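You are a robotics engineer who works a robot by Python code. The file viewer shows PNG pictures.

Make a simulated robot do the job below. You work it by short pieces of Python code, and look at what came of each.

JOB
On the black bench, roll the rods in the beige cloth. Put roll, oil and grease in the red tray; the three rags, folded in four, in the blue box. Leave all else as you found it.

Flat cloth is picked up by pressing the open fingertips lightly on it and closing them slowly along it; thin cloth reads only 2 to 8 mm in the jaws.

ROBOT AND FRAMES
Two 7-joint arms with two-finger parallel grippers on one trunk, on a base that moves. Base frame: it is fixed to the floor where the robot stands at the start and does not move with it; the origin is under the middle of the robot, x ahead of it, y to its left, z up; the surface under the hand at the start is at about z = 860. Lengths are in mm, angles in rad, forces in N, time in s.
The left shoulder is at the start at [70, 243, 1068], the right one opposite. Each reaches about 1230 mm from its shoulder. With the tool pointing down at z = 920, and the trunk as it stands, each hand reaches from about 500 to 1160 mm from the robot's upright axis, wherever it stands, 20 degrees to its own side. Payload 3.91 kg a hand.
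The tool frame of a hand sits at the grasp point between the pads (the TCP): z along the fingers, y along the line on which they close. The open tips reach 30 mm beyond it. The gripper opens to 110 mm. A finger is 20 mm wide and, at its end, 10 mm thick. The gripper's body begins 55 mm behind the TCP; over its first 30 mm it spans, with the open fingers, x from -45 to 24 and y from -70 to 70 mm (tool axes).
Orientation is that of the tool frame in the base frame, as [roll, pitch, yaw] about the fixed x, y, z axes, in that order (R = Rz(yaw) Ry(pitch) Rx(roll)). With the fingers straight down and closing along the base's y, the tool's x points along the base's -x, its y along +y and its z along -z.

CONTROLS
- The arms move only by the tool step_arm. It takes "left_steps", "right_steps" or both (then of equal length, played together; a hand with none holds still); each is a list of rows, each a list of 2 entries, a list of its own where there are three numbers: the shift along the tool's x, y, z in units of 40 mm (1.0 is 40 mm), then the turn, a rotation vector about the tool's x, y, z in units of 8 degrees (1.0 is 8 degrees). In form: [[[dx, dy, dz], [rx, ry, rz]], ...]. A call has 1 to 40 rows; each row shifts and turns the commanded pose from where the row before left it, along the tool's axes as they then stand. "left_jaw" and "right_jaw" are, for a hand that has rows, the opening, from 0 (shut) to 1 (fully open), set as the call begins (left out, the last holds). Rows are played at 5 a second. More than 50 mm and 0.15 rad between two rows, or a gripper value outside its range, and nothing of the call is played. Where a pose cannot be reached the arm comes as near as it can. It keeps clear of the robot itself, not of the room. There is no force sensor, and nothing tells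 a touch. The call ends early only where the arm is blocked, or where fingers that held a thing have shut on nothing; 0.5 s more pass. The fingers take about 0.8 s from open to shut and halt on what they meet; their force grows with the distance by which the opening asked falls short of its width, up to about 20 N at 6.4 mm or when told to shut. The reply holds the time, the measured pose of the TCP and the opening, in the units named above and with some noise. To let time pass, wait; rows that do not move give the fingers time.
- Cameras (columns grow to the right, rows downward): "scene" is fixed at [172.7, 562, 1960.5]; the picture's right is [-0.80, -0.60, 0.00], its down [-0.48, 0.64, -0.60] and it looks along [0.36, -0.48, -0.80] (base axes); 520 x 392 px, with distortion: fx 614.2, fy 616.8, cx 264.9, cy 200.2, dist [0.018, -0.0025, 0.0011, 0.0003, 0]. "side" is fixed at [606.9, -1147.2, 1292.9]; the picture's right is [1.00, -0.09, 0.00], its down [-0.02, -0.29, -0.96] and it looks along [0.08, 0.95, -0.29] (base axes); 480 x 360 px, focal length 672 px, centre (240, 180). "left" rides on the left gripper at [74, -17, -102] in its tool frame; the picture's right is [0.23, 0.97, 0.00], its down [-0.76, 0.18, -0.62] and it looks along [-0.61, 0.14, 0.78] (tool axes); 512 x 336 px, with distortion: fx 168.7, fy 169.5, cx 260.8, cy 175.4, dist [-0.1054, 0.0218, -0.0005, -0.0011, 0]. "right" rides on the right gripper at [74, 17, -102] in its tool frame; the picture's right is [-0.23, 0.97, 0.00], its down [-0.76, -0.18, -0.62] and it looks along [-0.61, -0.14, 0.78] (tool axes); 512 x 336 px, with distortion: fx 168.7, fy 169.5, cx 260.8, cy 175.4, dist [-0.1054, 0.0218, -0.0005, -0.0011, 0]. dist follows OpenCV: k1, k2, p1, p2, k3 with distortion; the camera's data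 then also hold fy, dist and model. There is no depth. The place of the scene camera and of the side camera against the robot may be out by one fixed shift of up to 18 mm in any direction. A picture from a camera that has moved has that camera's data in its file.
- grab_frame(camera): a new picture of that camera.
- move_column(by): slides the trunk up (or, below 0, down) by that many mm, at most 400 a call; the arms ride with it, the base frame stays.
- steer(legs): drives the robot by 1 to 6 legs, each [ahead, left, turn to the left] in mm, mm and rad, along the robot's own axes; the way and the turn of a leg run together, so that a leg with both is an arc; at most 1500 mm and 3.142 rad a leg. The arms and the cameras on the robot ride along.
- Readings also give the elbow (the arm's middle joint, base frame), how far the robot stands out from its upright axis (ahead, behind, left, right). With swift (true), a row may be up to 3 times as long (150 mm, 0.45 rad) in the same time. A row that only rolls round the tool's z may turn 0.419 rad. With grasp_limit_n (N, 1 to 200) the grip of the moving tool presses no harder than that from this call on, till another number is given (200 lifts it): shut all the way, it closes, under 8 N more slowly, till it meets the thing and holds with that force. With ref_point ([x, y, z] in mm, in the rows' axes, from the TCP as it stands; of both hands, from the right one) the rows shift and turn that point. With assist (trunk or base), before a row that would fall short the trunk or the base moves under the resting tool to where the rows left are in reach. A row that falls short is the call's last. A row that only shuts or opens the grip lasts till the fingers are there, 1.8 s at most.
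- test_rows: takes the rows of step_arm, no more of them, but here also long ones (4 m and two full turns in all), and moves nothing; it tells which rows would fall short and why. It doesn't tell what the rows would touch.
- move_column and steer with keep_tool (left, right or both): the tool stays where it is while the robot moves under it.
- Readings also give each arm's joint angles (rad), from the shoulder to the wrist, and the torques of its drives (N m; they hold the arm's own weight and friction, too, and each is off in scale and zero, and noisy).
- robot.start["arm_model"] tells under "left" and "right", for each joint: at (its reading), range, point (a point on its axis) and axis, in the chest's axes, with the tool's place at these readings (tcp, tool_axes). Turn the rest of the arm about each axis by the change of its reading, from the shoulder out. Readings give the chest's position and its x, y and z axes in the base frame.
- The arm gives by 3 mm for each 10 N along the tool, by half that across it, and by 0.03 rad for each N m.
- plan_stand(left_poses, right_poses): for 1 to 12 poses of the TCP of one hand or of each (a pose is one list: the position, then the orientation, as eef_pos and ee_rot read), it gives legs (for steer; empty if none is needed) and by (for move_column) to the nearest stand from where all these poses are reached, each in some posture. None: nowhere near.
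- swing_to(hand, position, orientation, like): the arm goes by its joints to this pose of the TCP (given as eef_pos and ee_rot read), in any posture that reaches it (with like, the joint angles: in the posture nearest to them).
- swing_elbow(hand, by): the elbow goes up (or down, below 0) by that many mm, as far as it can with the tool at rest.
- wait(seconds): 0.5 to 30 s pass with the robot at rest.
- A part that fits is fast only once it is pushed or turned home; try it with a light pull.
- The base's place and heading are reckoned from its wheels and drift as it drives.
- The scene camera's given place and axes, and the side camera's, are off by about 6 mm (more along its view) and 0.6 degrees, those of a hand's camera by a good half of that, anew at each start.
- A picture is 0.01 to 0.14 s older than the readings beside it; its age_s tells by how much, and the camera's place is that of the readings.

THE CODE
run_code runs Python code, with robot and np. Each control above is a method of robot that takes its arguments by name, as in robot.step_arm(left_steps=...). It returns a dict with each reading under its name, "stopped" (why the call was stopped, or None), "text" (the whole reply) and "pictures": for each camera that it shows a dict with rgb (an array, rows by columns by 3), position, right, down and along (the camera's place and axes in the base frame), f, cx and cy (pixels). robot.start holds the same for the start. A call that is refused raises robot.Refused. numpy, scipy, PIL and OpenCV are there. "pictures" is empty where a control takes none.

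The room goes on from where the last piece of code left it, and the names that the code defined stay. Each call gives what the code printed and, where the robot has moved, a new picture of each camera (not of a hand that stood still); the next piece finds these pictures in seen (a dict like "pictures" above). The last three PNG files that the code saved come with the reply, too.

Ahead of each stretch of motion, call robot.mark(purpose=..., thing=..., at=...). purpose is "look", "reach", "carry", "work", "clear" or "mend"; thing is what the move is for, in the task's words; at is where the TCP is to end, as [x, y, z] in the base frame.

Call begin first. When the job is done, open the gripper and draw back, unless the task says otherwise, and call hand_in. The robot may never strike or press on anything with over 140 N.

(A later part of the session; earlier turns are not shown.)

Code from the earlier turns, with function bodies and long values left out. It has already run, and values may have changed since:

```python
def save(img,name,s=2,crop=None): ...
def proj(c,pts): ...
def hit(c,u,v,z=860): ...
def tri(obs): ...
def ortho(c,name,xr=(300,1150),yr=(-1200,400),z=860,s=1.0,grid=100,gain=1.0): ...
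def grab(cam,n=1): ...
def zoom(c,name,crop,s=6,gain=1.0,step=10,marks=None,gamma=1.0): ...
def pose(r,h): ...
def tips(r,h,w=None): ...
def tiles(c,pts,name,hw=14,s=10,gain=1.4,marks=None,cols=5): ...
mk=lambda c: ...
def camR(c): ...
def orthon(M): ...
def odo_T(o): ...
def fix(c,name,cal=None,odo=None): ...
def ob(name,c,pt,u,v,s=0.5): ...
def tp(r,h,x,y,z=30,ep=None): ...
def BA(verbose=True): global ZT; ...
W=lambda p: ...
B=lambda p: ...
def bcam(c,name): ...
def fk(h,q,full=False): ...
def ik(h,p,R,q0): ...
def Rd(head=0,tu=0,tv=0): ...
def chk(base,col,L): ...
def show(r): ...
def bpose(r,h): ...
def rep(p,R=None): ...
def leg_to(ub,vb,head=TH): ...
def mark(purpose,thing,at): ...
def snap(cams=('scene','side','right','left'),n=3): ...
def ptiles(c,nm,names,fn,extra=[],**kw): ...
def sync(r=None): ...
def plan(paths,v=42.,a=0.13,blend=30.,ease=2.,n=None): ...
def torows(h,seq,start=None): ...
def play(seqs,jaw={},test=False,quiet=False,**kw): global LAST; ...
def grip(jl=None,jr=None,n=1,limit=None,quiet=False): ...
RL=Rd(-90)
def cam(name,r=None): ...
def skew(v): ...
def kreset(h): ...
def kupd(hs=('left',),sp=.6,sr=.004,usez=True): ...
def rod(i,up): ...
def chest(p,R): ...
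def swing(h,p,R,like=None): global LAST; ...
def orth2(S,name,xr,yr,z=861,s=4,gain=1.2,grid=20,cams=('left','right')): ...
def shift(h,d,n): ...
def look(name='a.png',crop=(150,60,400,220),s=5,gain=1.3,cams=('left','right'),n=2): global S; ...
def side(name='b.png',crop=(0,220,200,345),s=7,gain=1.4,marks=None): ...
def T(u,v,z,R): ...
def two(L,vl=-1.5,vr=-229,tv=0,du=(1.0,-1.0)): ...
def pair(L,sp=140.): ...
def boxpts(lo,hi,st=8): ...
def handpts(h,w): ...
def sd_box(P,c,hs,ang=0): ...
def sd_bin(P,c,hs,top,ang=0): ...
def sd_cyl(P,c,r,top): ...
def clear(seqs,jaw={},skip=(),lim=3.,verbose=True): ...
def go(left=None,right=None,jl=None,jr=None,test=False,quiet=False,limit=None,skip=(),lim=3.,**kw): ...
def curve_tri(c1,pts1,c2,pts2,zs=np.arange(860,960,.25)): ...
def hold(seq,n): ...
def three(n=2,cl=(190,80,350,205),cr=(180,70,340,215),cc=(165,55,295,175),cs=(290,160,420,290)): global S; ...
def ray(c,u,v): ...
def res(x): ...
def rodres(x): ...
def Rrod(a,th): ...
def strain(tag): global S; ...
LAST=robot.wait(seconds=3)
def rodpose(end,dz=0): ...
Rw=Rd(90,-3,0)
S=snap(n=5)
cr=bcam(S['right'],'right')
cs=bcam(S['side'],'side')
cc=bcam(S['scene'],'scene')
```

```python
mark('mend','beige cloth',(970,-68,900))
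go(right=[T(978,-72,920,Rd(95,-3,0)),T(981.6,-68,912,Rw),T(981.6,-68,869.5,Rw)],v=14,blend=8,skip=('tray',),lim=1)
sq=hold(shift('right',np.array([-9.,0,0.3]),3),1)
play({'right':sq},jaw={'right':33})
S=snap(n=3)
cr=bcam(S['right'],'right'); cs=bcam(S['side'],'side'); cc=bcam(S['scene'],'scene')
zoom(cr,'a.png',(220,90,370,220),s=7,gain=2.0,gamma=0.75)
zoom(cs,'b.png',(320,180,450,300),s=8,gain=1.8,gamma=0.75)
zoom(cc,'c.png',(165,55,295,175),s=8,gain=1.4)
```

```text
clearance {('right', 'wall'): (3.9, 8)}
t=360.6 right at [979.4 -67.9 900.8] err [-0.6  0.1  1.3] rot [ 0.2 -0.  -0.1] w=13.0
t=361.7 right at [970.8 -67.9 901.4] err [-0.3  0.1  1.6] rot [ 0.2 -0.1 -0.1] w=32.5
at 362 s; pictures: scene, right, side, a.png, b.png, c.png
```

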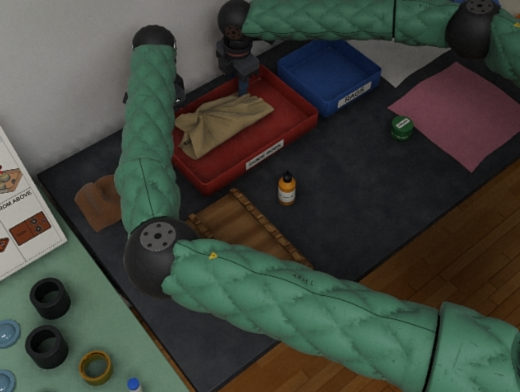

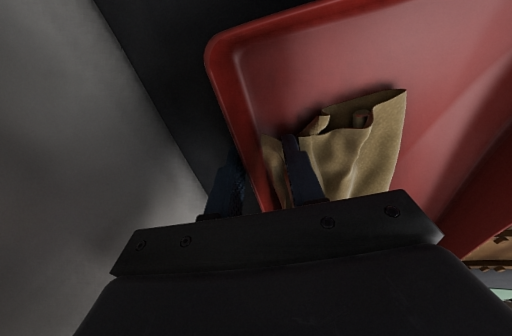

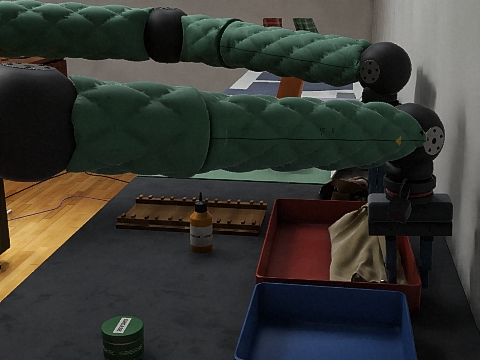

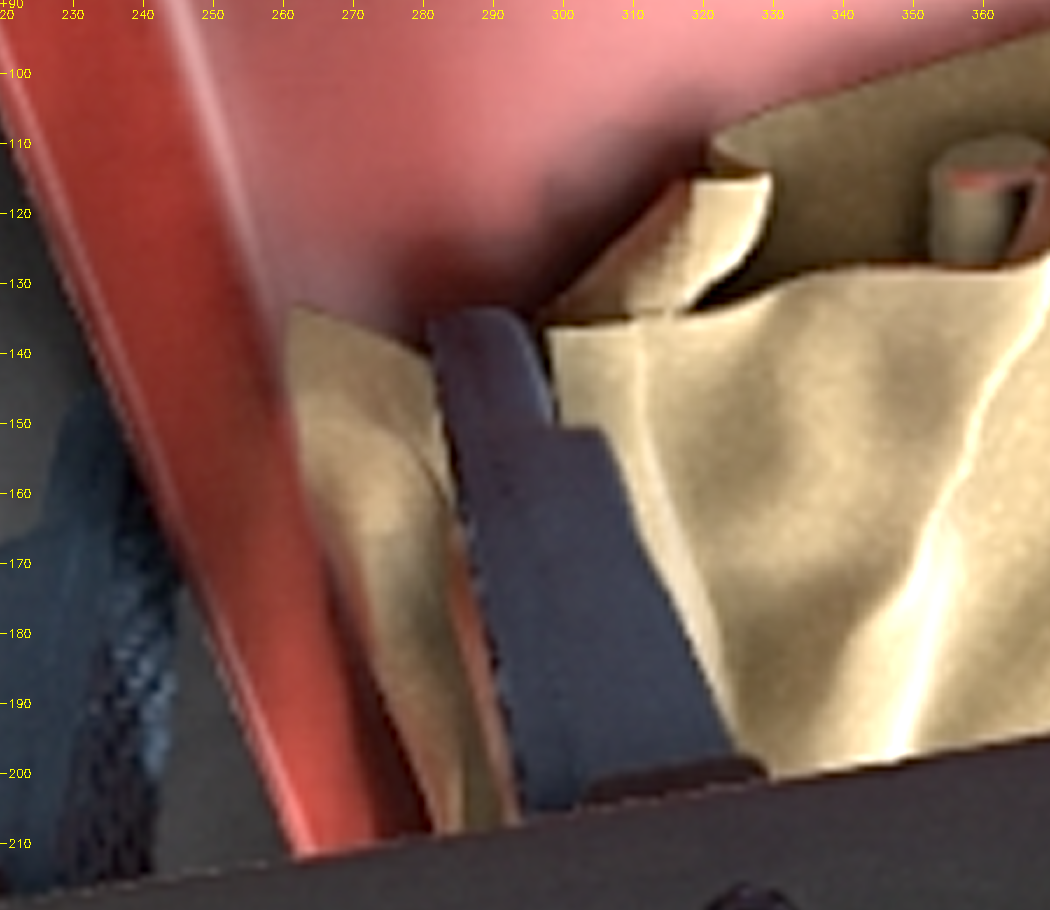

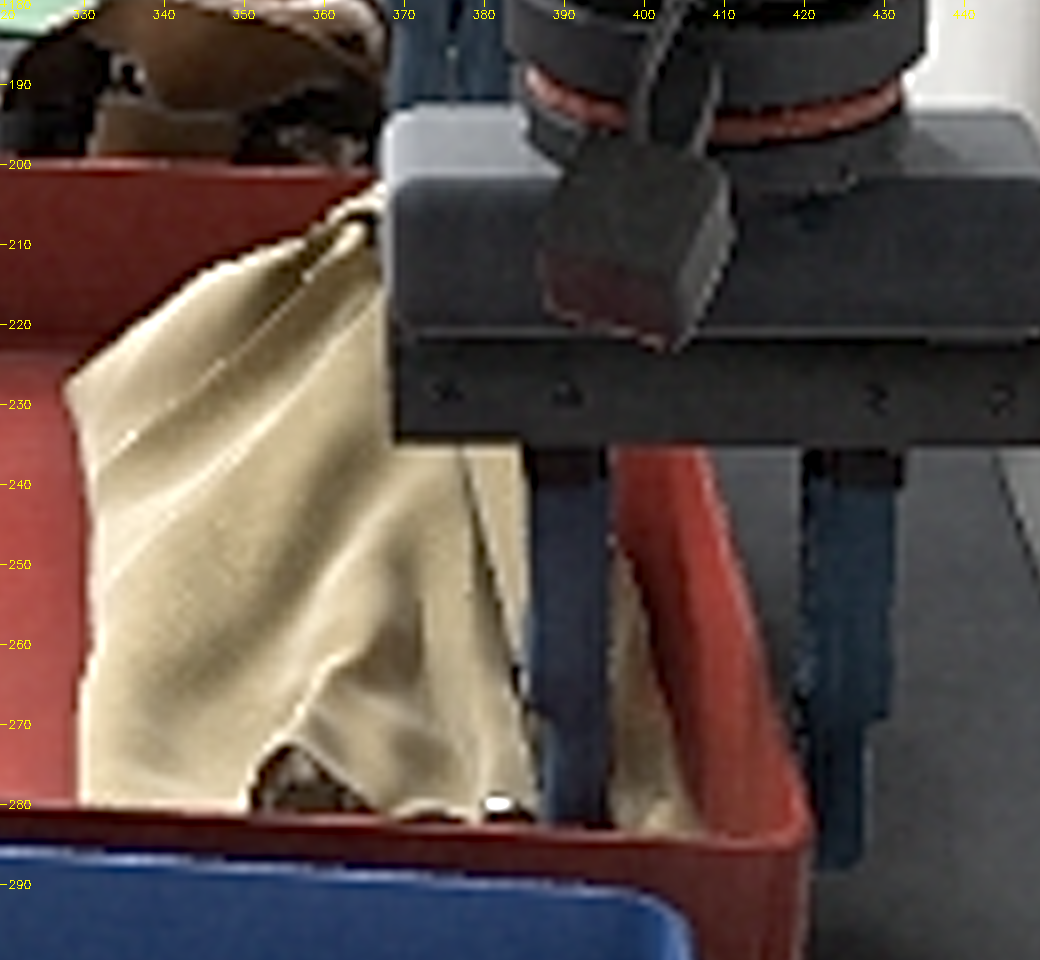

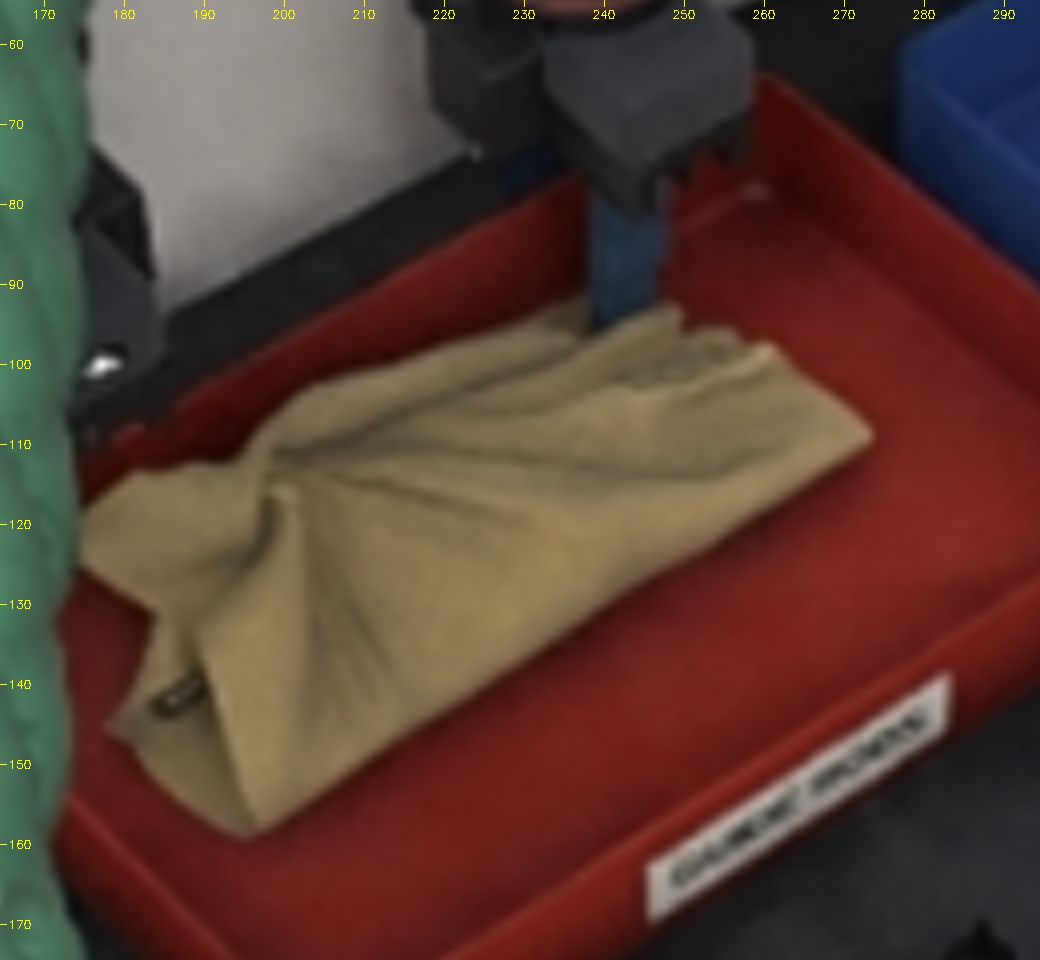

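```python
for q in ((261,133),(280,141),(264,150),(282,160)): print(q,hit(cr,*q,866).round(1),hit(cr,*q,872).round(1))
R0=Rd(0,0,-2)
P=[T(974,-68,900,Rw),T(972,-69,918,Rd(85,-2,0)),T(964,-74,922,Rd(20,0,0)),T(963,-76,912,R0),T(963,-76,885,R0)]
go(right=P,jr=26,v=16,a=0.14,blend=8,skip=('tray',),lim=1,test=True)
print(np.round(LAST['right_joint_angles'] if 'right_joint_angles' in LAST else [k for k in LAST.keys()],2) if 'right_joint_angles' in LAST else [k for k in LAST.keys()])
```

```text
(261, 133) [971.7 -80.6 866. ] [970.7 -83.3 872. ]
(280, 141) [957.4 -70.  866. ] [957.1 -73.2 872. ]
(264, 150) [972.8 -64.  866. ] [971.8 -67.5 872. ]
(282, 160) [958.7 -50.2 866. ] [958.4 -54.3 872. ]
clearance {('right', 'wall'): (0.5, 6)}
18 rows: every row is in reach
['stopped', 'text', 'time_s', 'left_eef_pos', 'left_ee_rot', 'left_gripper_width', 'left_joint angles', 'left_joint torques', 'left_elbow', 'right_eef_pos', 'right_ee_rot', 'right_gripper_width', 'right_joint angles', 'right_joint torques', 'right_elbow', "right joints allow a turn about the tool's z of", 'trunk travel left (down, up)', 'robot x, y, heading', 'stands out', 'chest position', 'chest axes', 'pictures']
at 362 s; pictures: scene, side
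```

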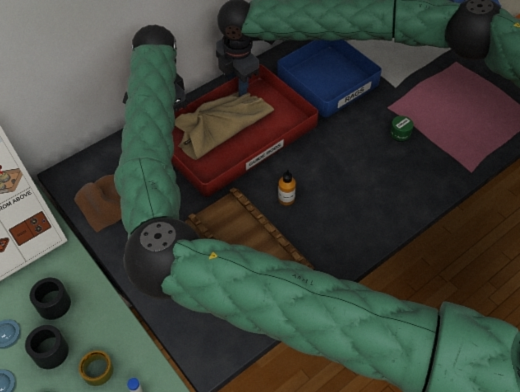

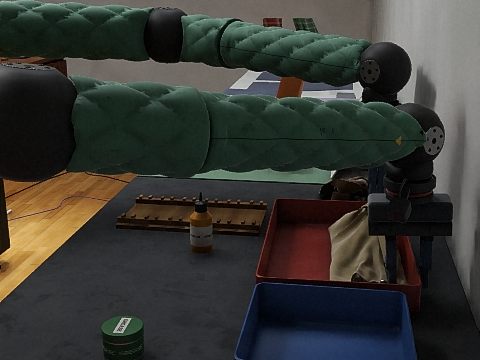

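```python
mark('reach','beige cloth',(964,-72,896))
P=[T(973,-68,900,Rw),T(968,-69,920,Rd(88,-2,0)),T(955,-70,924,Rd(55,-1,0)),T(960,-71,920,Rd(10,0,-1)),T(964,-71,908,R0),T(964,-71,882,R0)]
go(right=P,jr=27,v=16,a=0.14,blend=8,skip=('tray',),lim=1)
S=snap(n=3)
cr=bcam(S['right'],'right'); cs=bcam(S['side'],'side'); cc=bcam(S['scene'],'scene')
zoom(cr,'a.png',(190,90,340,220),s=7,gain=2.0,gamma=0.75)
zoom(cs,'b.png',(320,180,450,300),s=8,gain=1.8,gamma=0.75)
ortho(cr,'c.png',xr=(900,1000),yr=(-130,0),z=866,s=8,grid=10,gain=2.2)
```

```text
clearance {('right', 'wall'): (9.7, 5)}
t=365.9 right at [963.8 -71.6 913.4] err [-0.2  0.4  1.4] rot [0.3 0.1 0.1] w=26.5
at 366 s; pictures: scene, right, side, a.png, b.png, c.png
```

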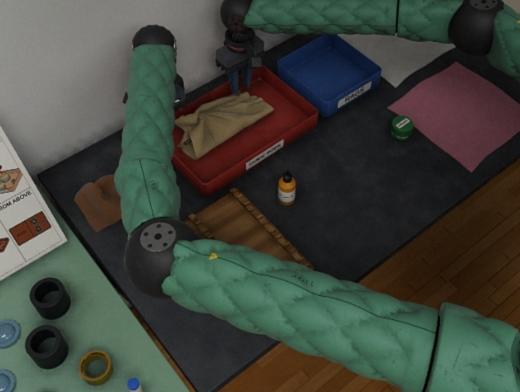

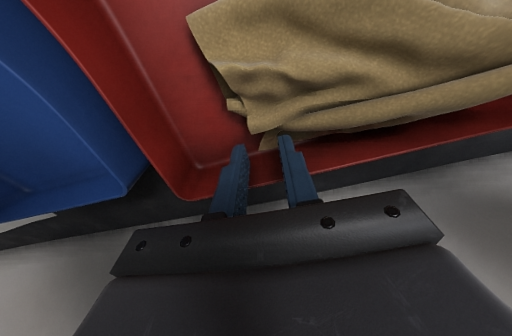

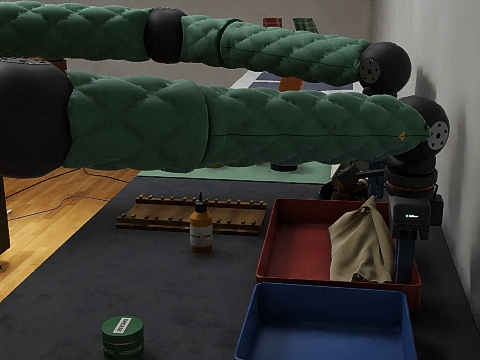

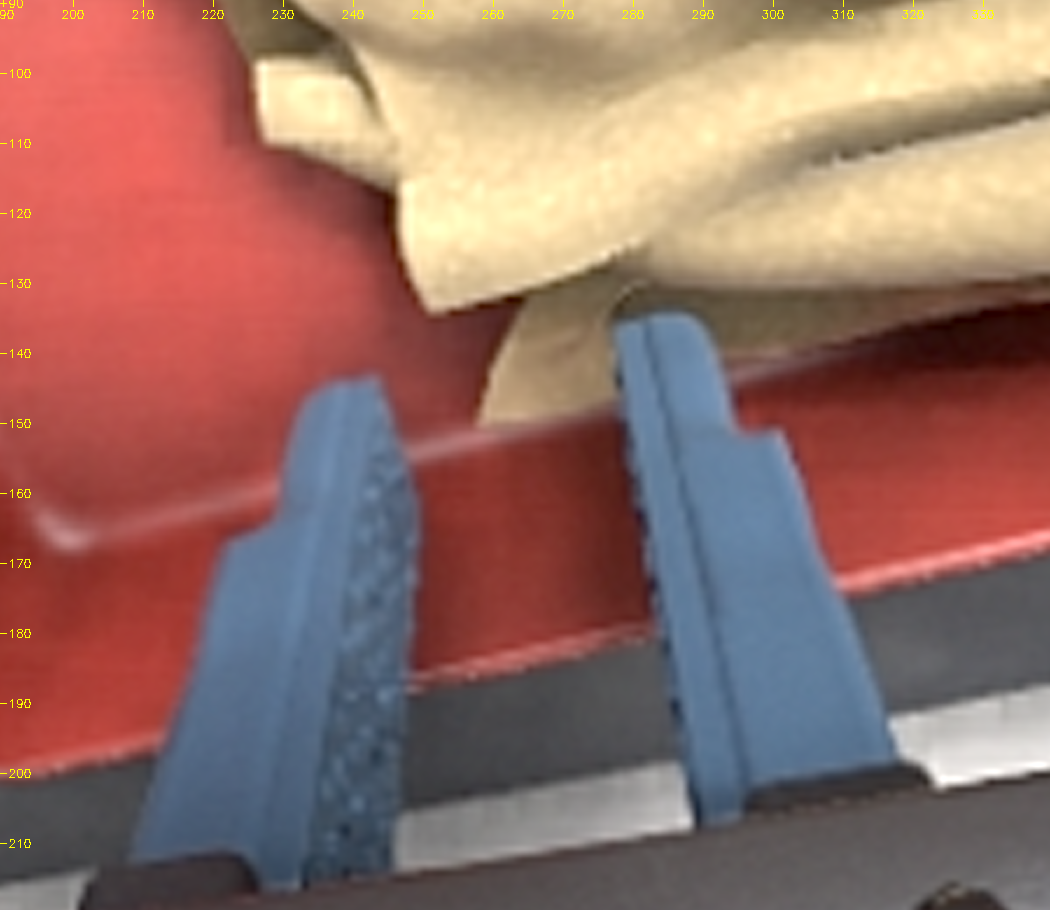

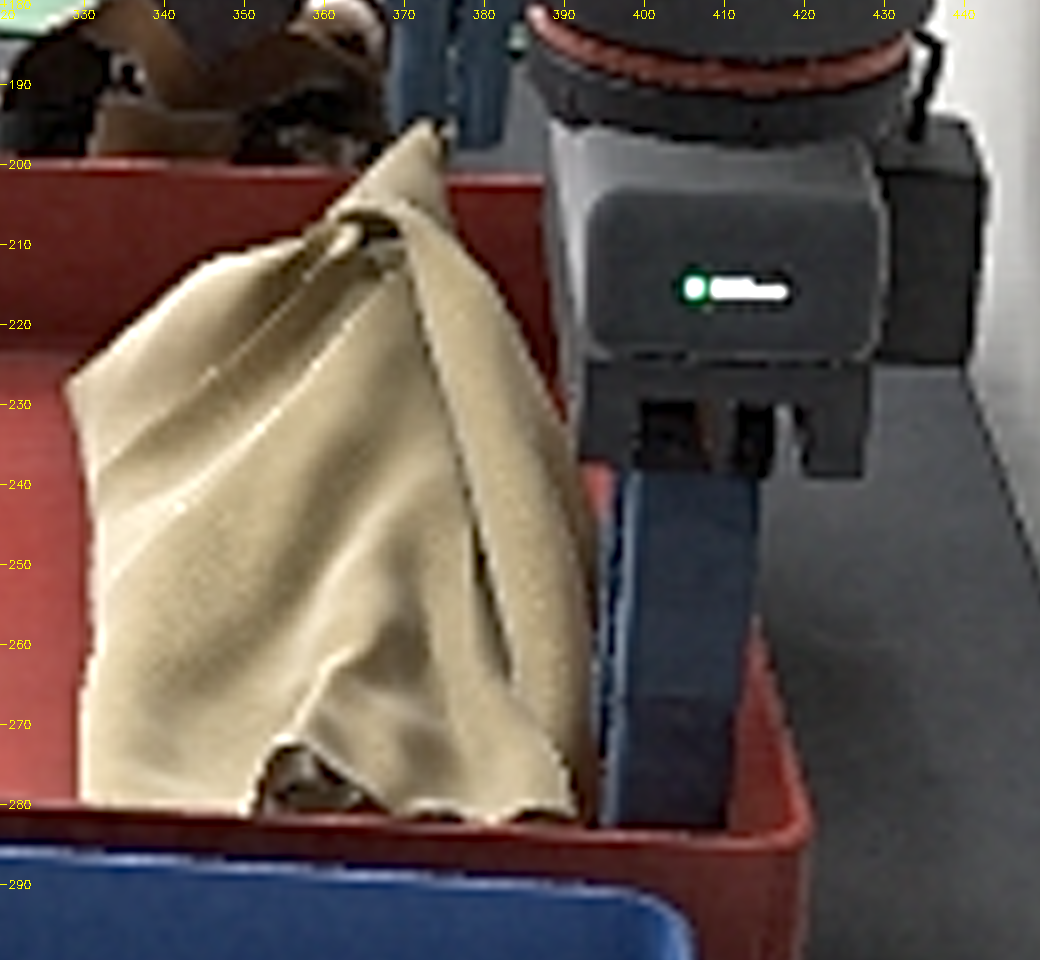

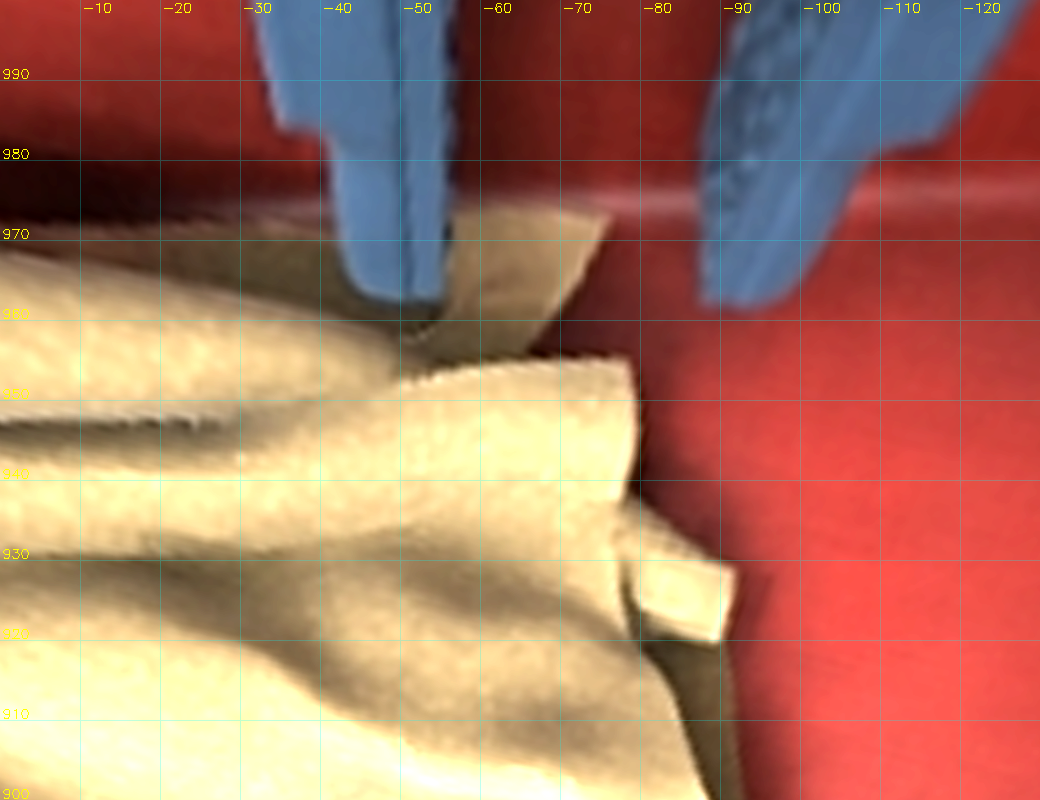

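```python
R0=Rd(0,0,-3)
go(right=[T(964.5,-67,862.5,R0)],jr=24,v=8,skip=('tray',),lim=1)
mark('work','beige cloth',(964,-62,893))
sq=hold(shift('right',np.array([0,6.,-0.3]),6),2)
play({'right':sq},jaw={'right':0},grasp_limit_n=7)
grip(jr=0,limit=200)
S=snap(n=3)
cr=bcam(S['right'],'right'); cs=bcam(S['side'],'side'); cc=bcam(S['scene'],'scene'); cl=bcam(S['left'],'left')
zoom(cr,'a.png',(190,80,340,190),s=7,gain=1.6,gamma=0.8)
zoom(cl,'b.png',(180,100,300,205),s=8,gain=1.3)
zoom(cc,'c.png',(165,55,295,175),s=8,gain=1.4)
```

```text
clearance {}
t=367.1 right at [963.7 -68.7 895.3] err [-0.8 -0.1  2.8] rot [ 0.  -0.3  0.1] w=23.8
t=368.7 right at [964.1 -61.9 895.5] err [-0.4  0.7  3.3] rot [ 0.3 -0.  -0.1] w=6.8
t=369.0 right at [964.1 -61.9 895.5] err [-0.4  0.7  3.3] rot [ 0.3 -0.  -0. ] w=6.8
at 369 s; pictures: scene, right, side, a.png, b.png, c.png
```

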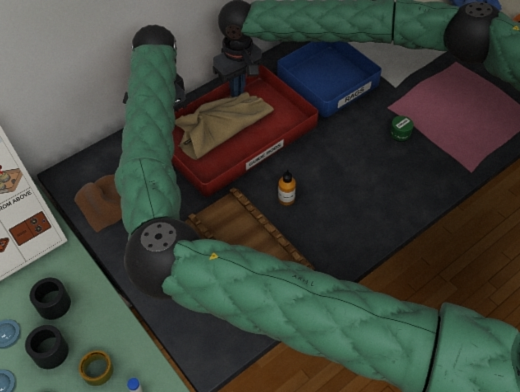

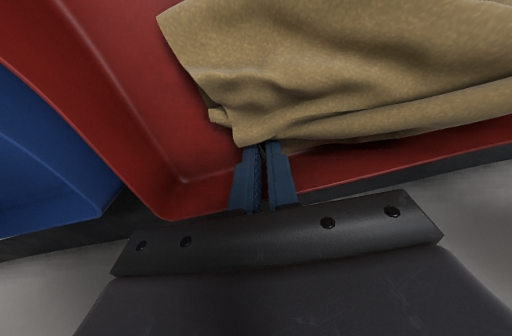

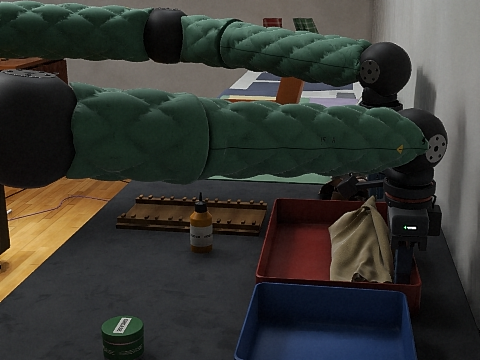

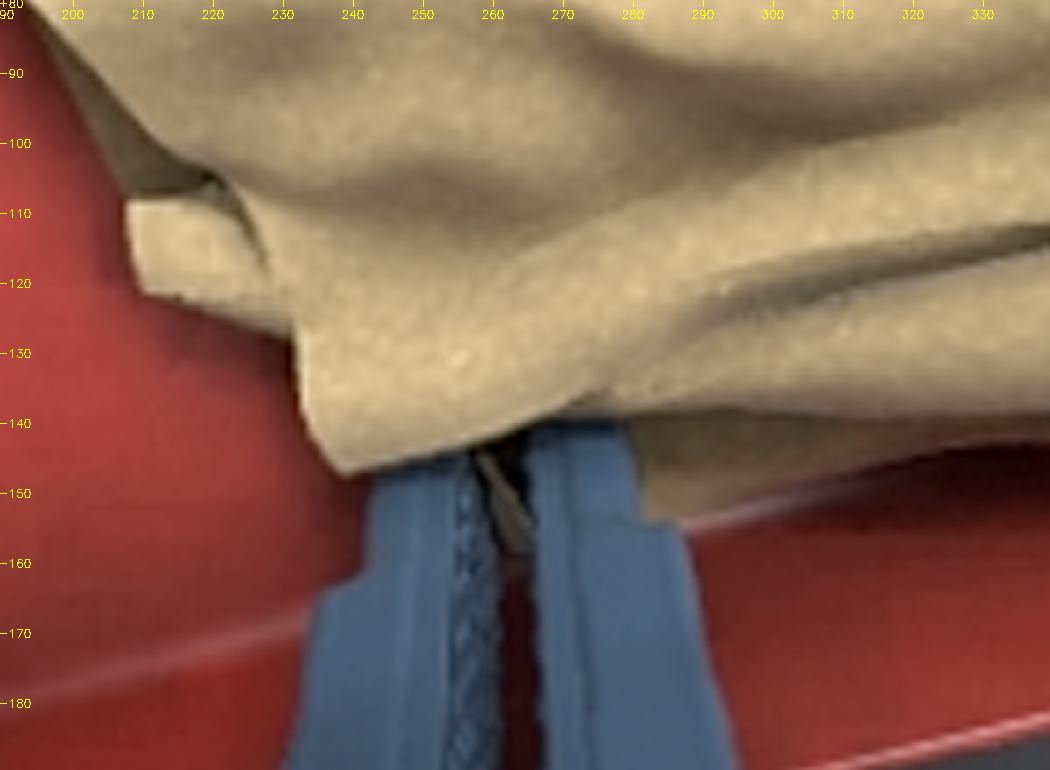

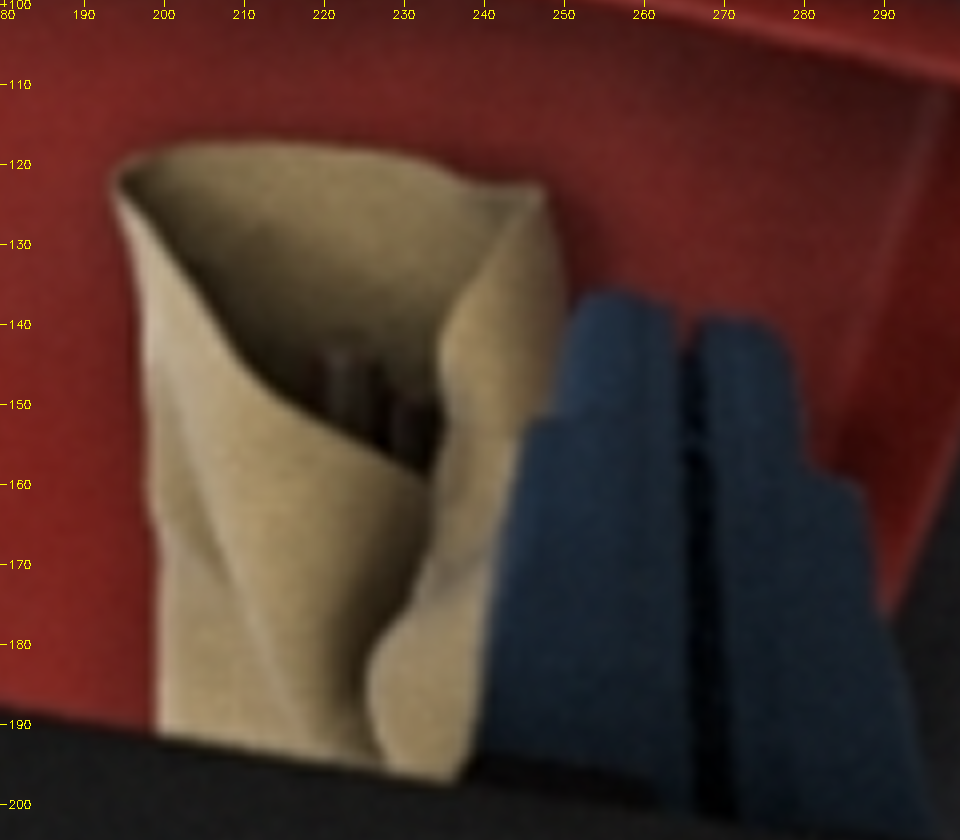

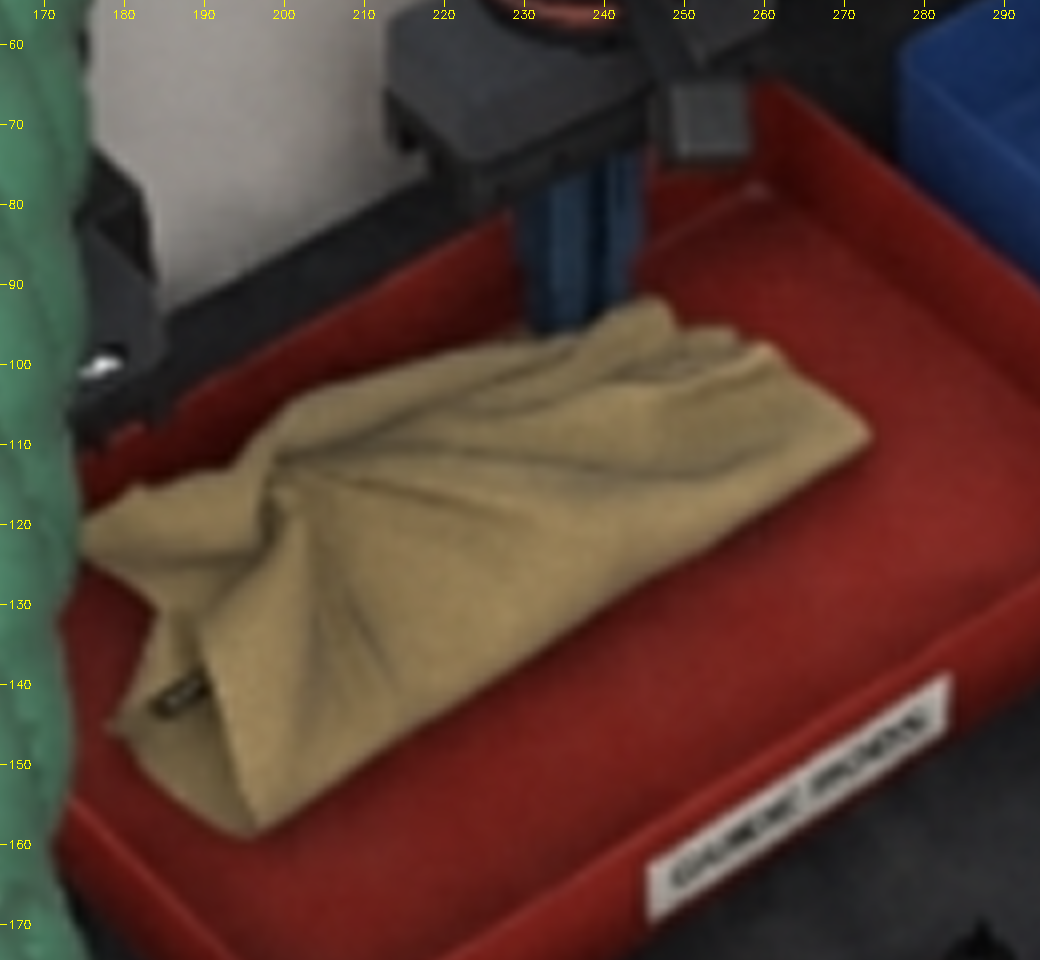

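```python
mark('work','beige cloth',(958,-76,965))
go(right=[T(964.5,-62,885,R0),T(964,-70,912,Rd(15,0,-3)),T(958,-76,936,Rd(40,0,-3))],jr=0,v=9,a=0.12,blend=8,skip=('tray',),lim=1)
three(cl=(170,80,330,205),cr=(180,50,360,215),cc=(150,60,295,190),cs=(300,170,440,295))
```

```text
clearance {('right', 'wall'): (13.3, 10)}
t=372.3 right at [957.5 -78.1 966.5] err [-0.5 -0.6  0.5] rot [ 0.2 -0.1 -0.3] w=1.8
at 372 s; pictures: scene, right, side, a.png, c.png, b.png
```

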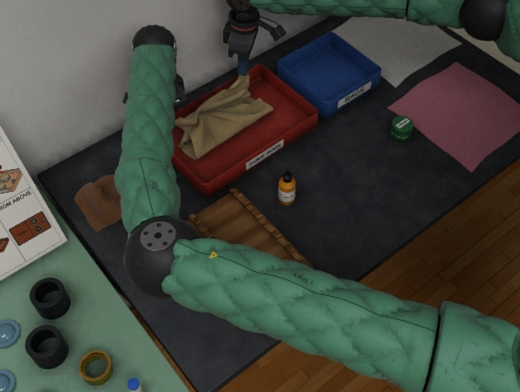

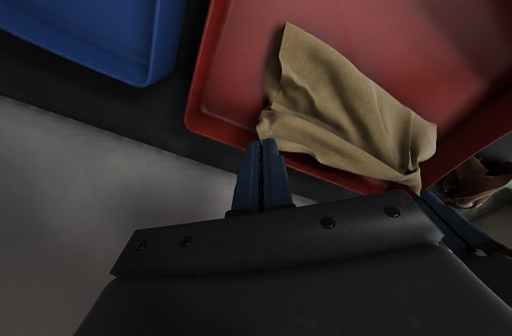

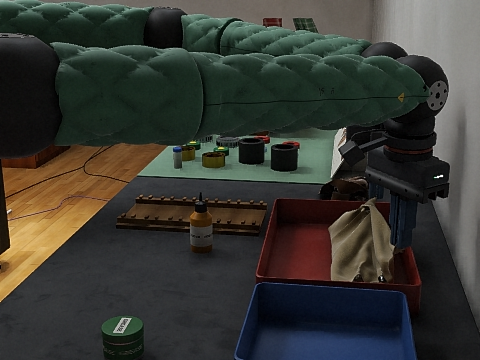

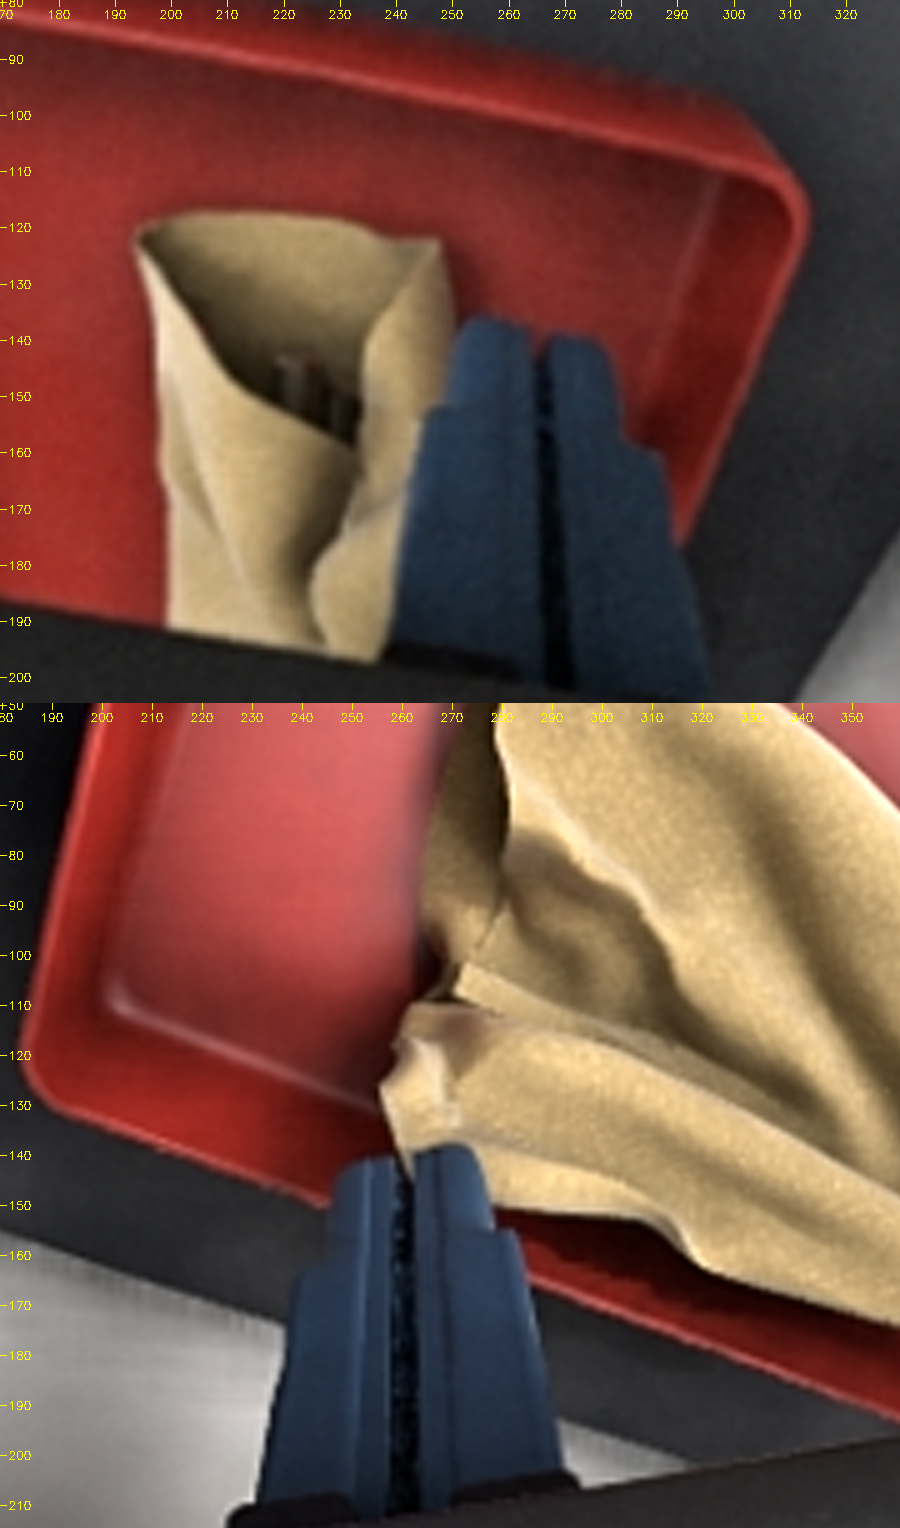

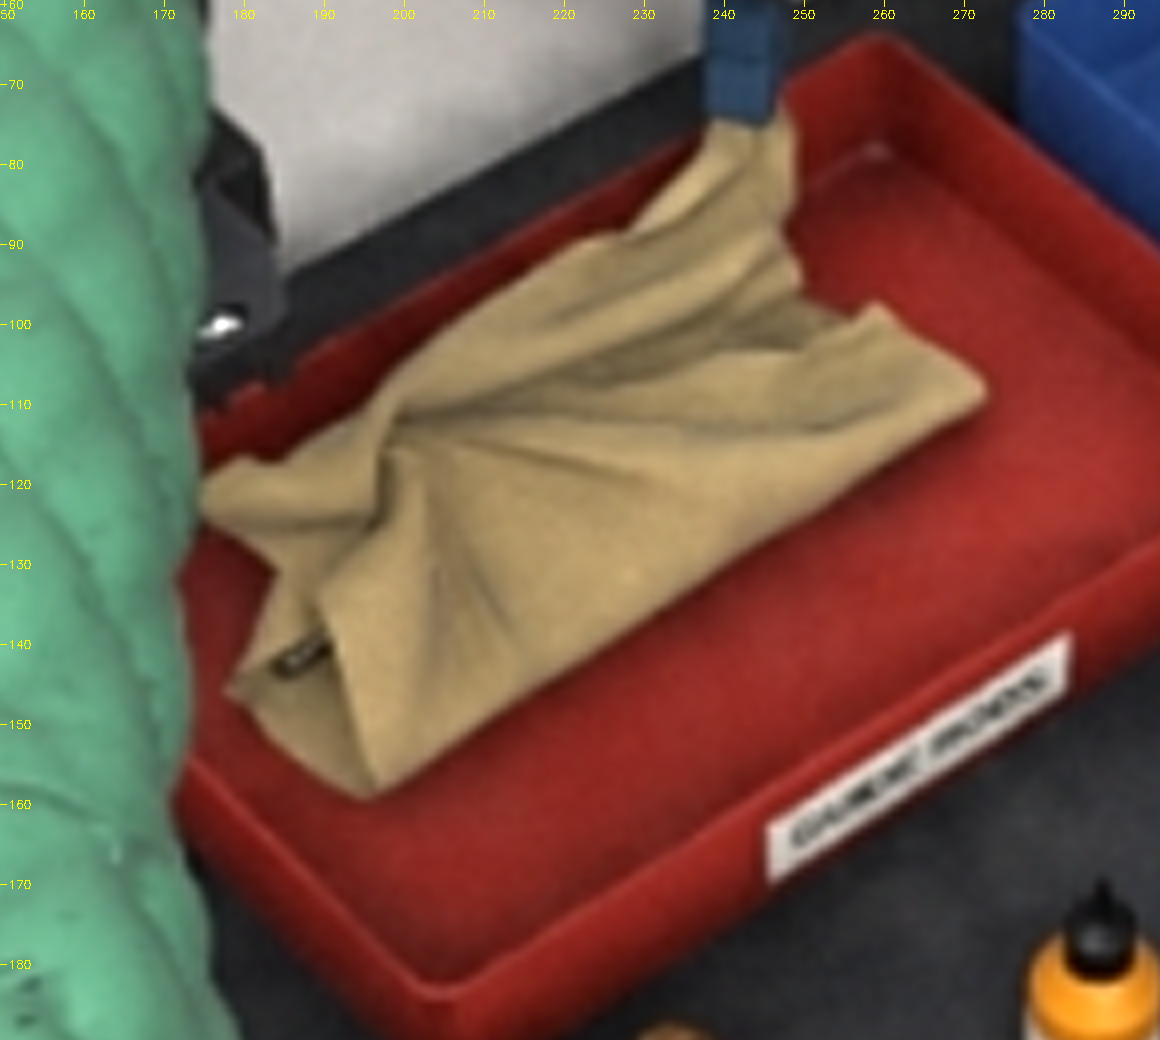

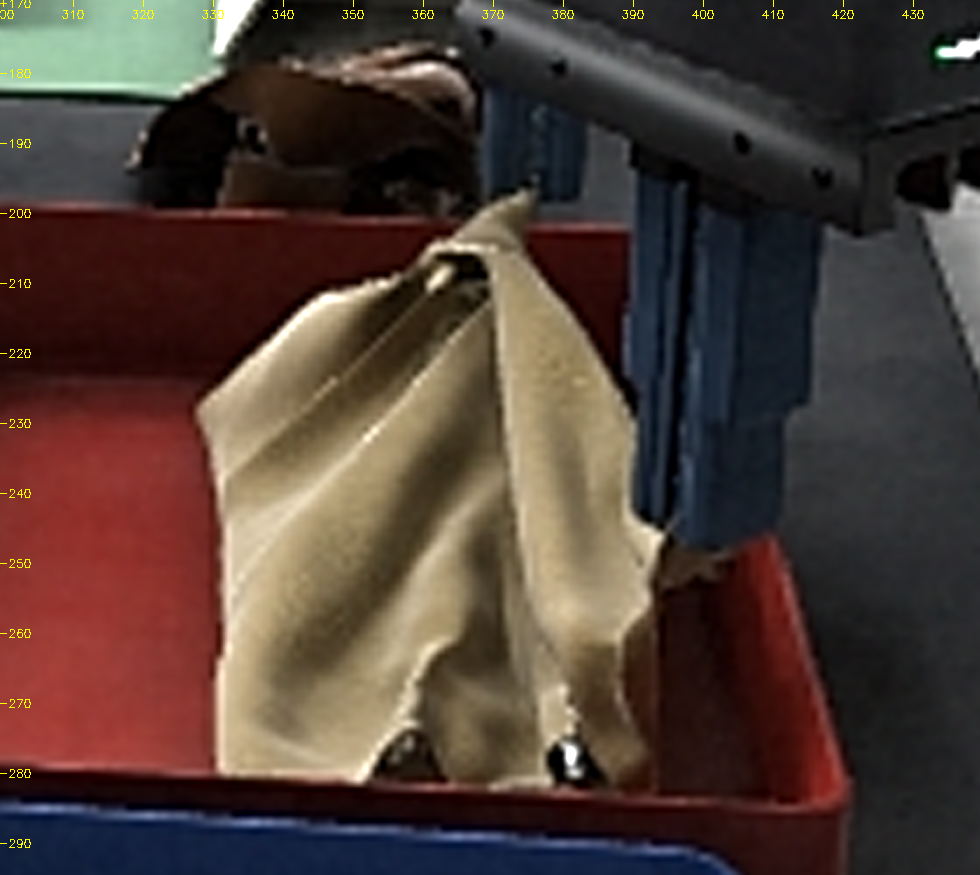

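```python
S=snap(n=4)
cr=bcam(S['right'],'right'); cs=bcam(S['side'],'side'); cc=bcam(S['scene'],'scene'); cl=bcam(S['left'],'left')
zoom(cr,'a.png',(330,100,470,220),s=8,gain=1.5,gamma=0.8)
print('knot',tri([(cc,199,112),(cs,366,207)]))
k=tri([(cc,199,112),(cs,366,207)])[0]
print(proj(cr,k), proj(cl,k))
print(LAST['left_gripper_width'])
```

```text
knot (array([913.5,  82. , 935. ]), [0.7617457014141332, 0.761745701414488])
[407.8 171.5] [231.7 202.2]
1.2
at 372 s; pictures: a.png
```

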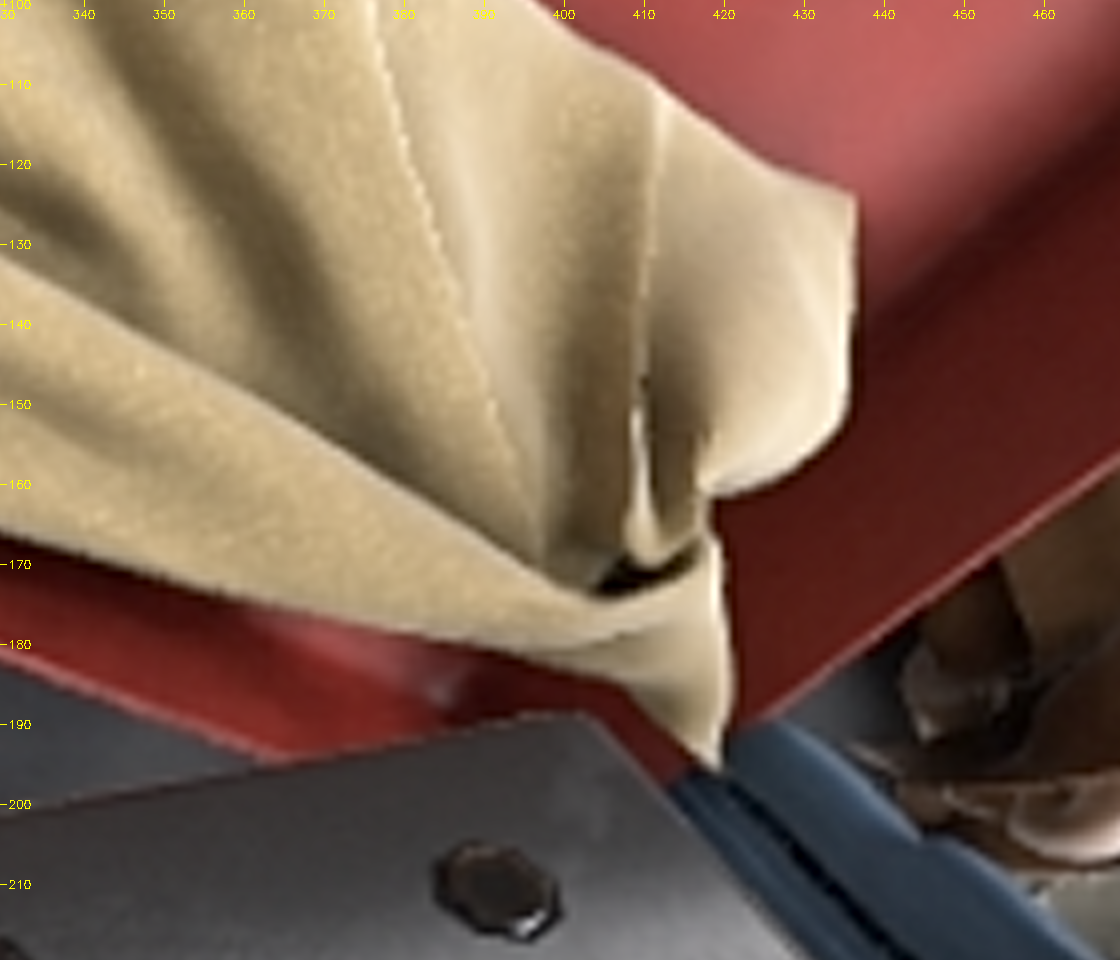

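```python
mark('mend','beige cloth',(920,92,928))
go(left=[T(925,130,960,RL),T(915,88,962,RL),T(915,84,942,RL),T(920,91,898,RL)],v=11,blend=10)
three(cl=(170,80,330,205),cr=(280,70,460,215),cc=(150,60,295,190),cs=(300,170,440,295))
```

```text
clearance {}
t=375.6 left at [919.2  91.6 928.3] err [-0.8  0.6  0.3] rot [-0.   0.1  0. ] w=1.2
at 377 s; pictures: scene, left, side, a.png, c.png, b.png
```

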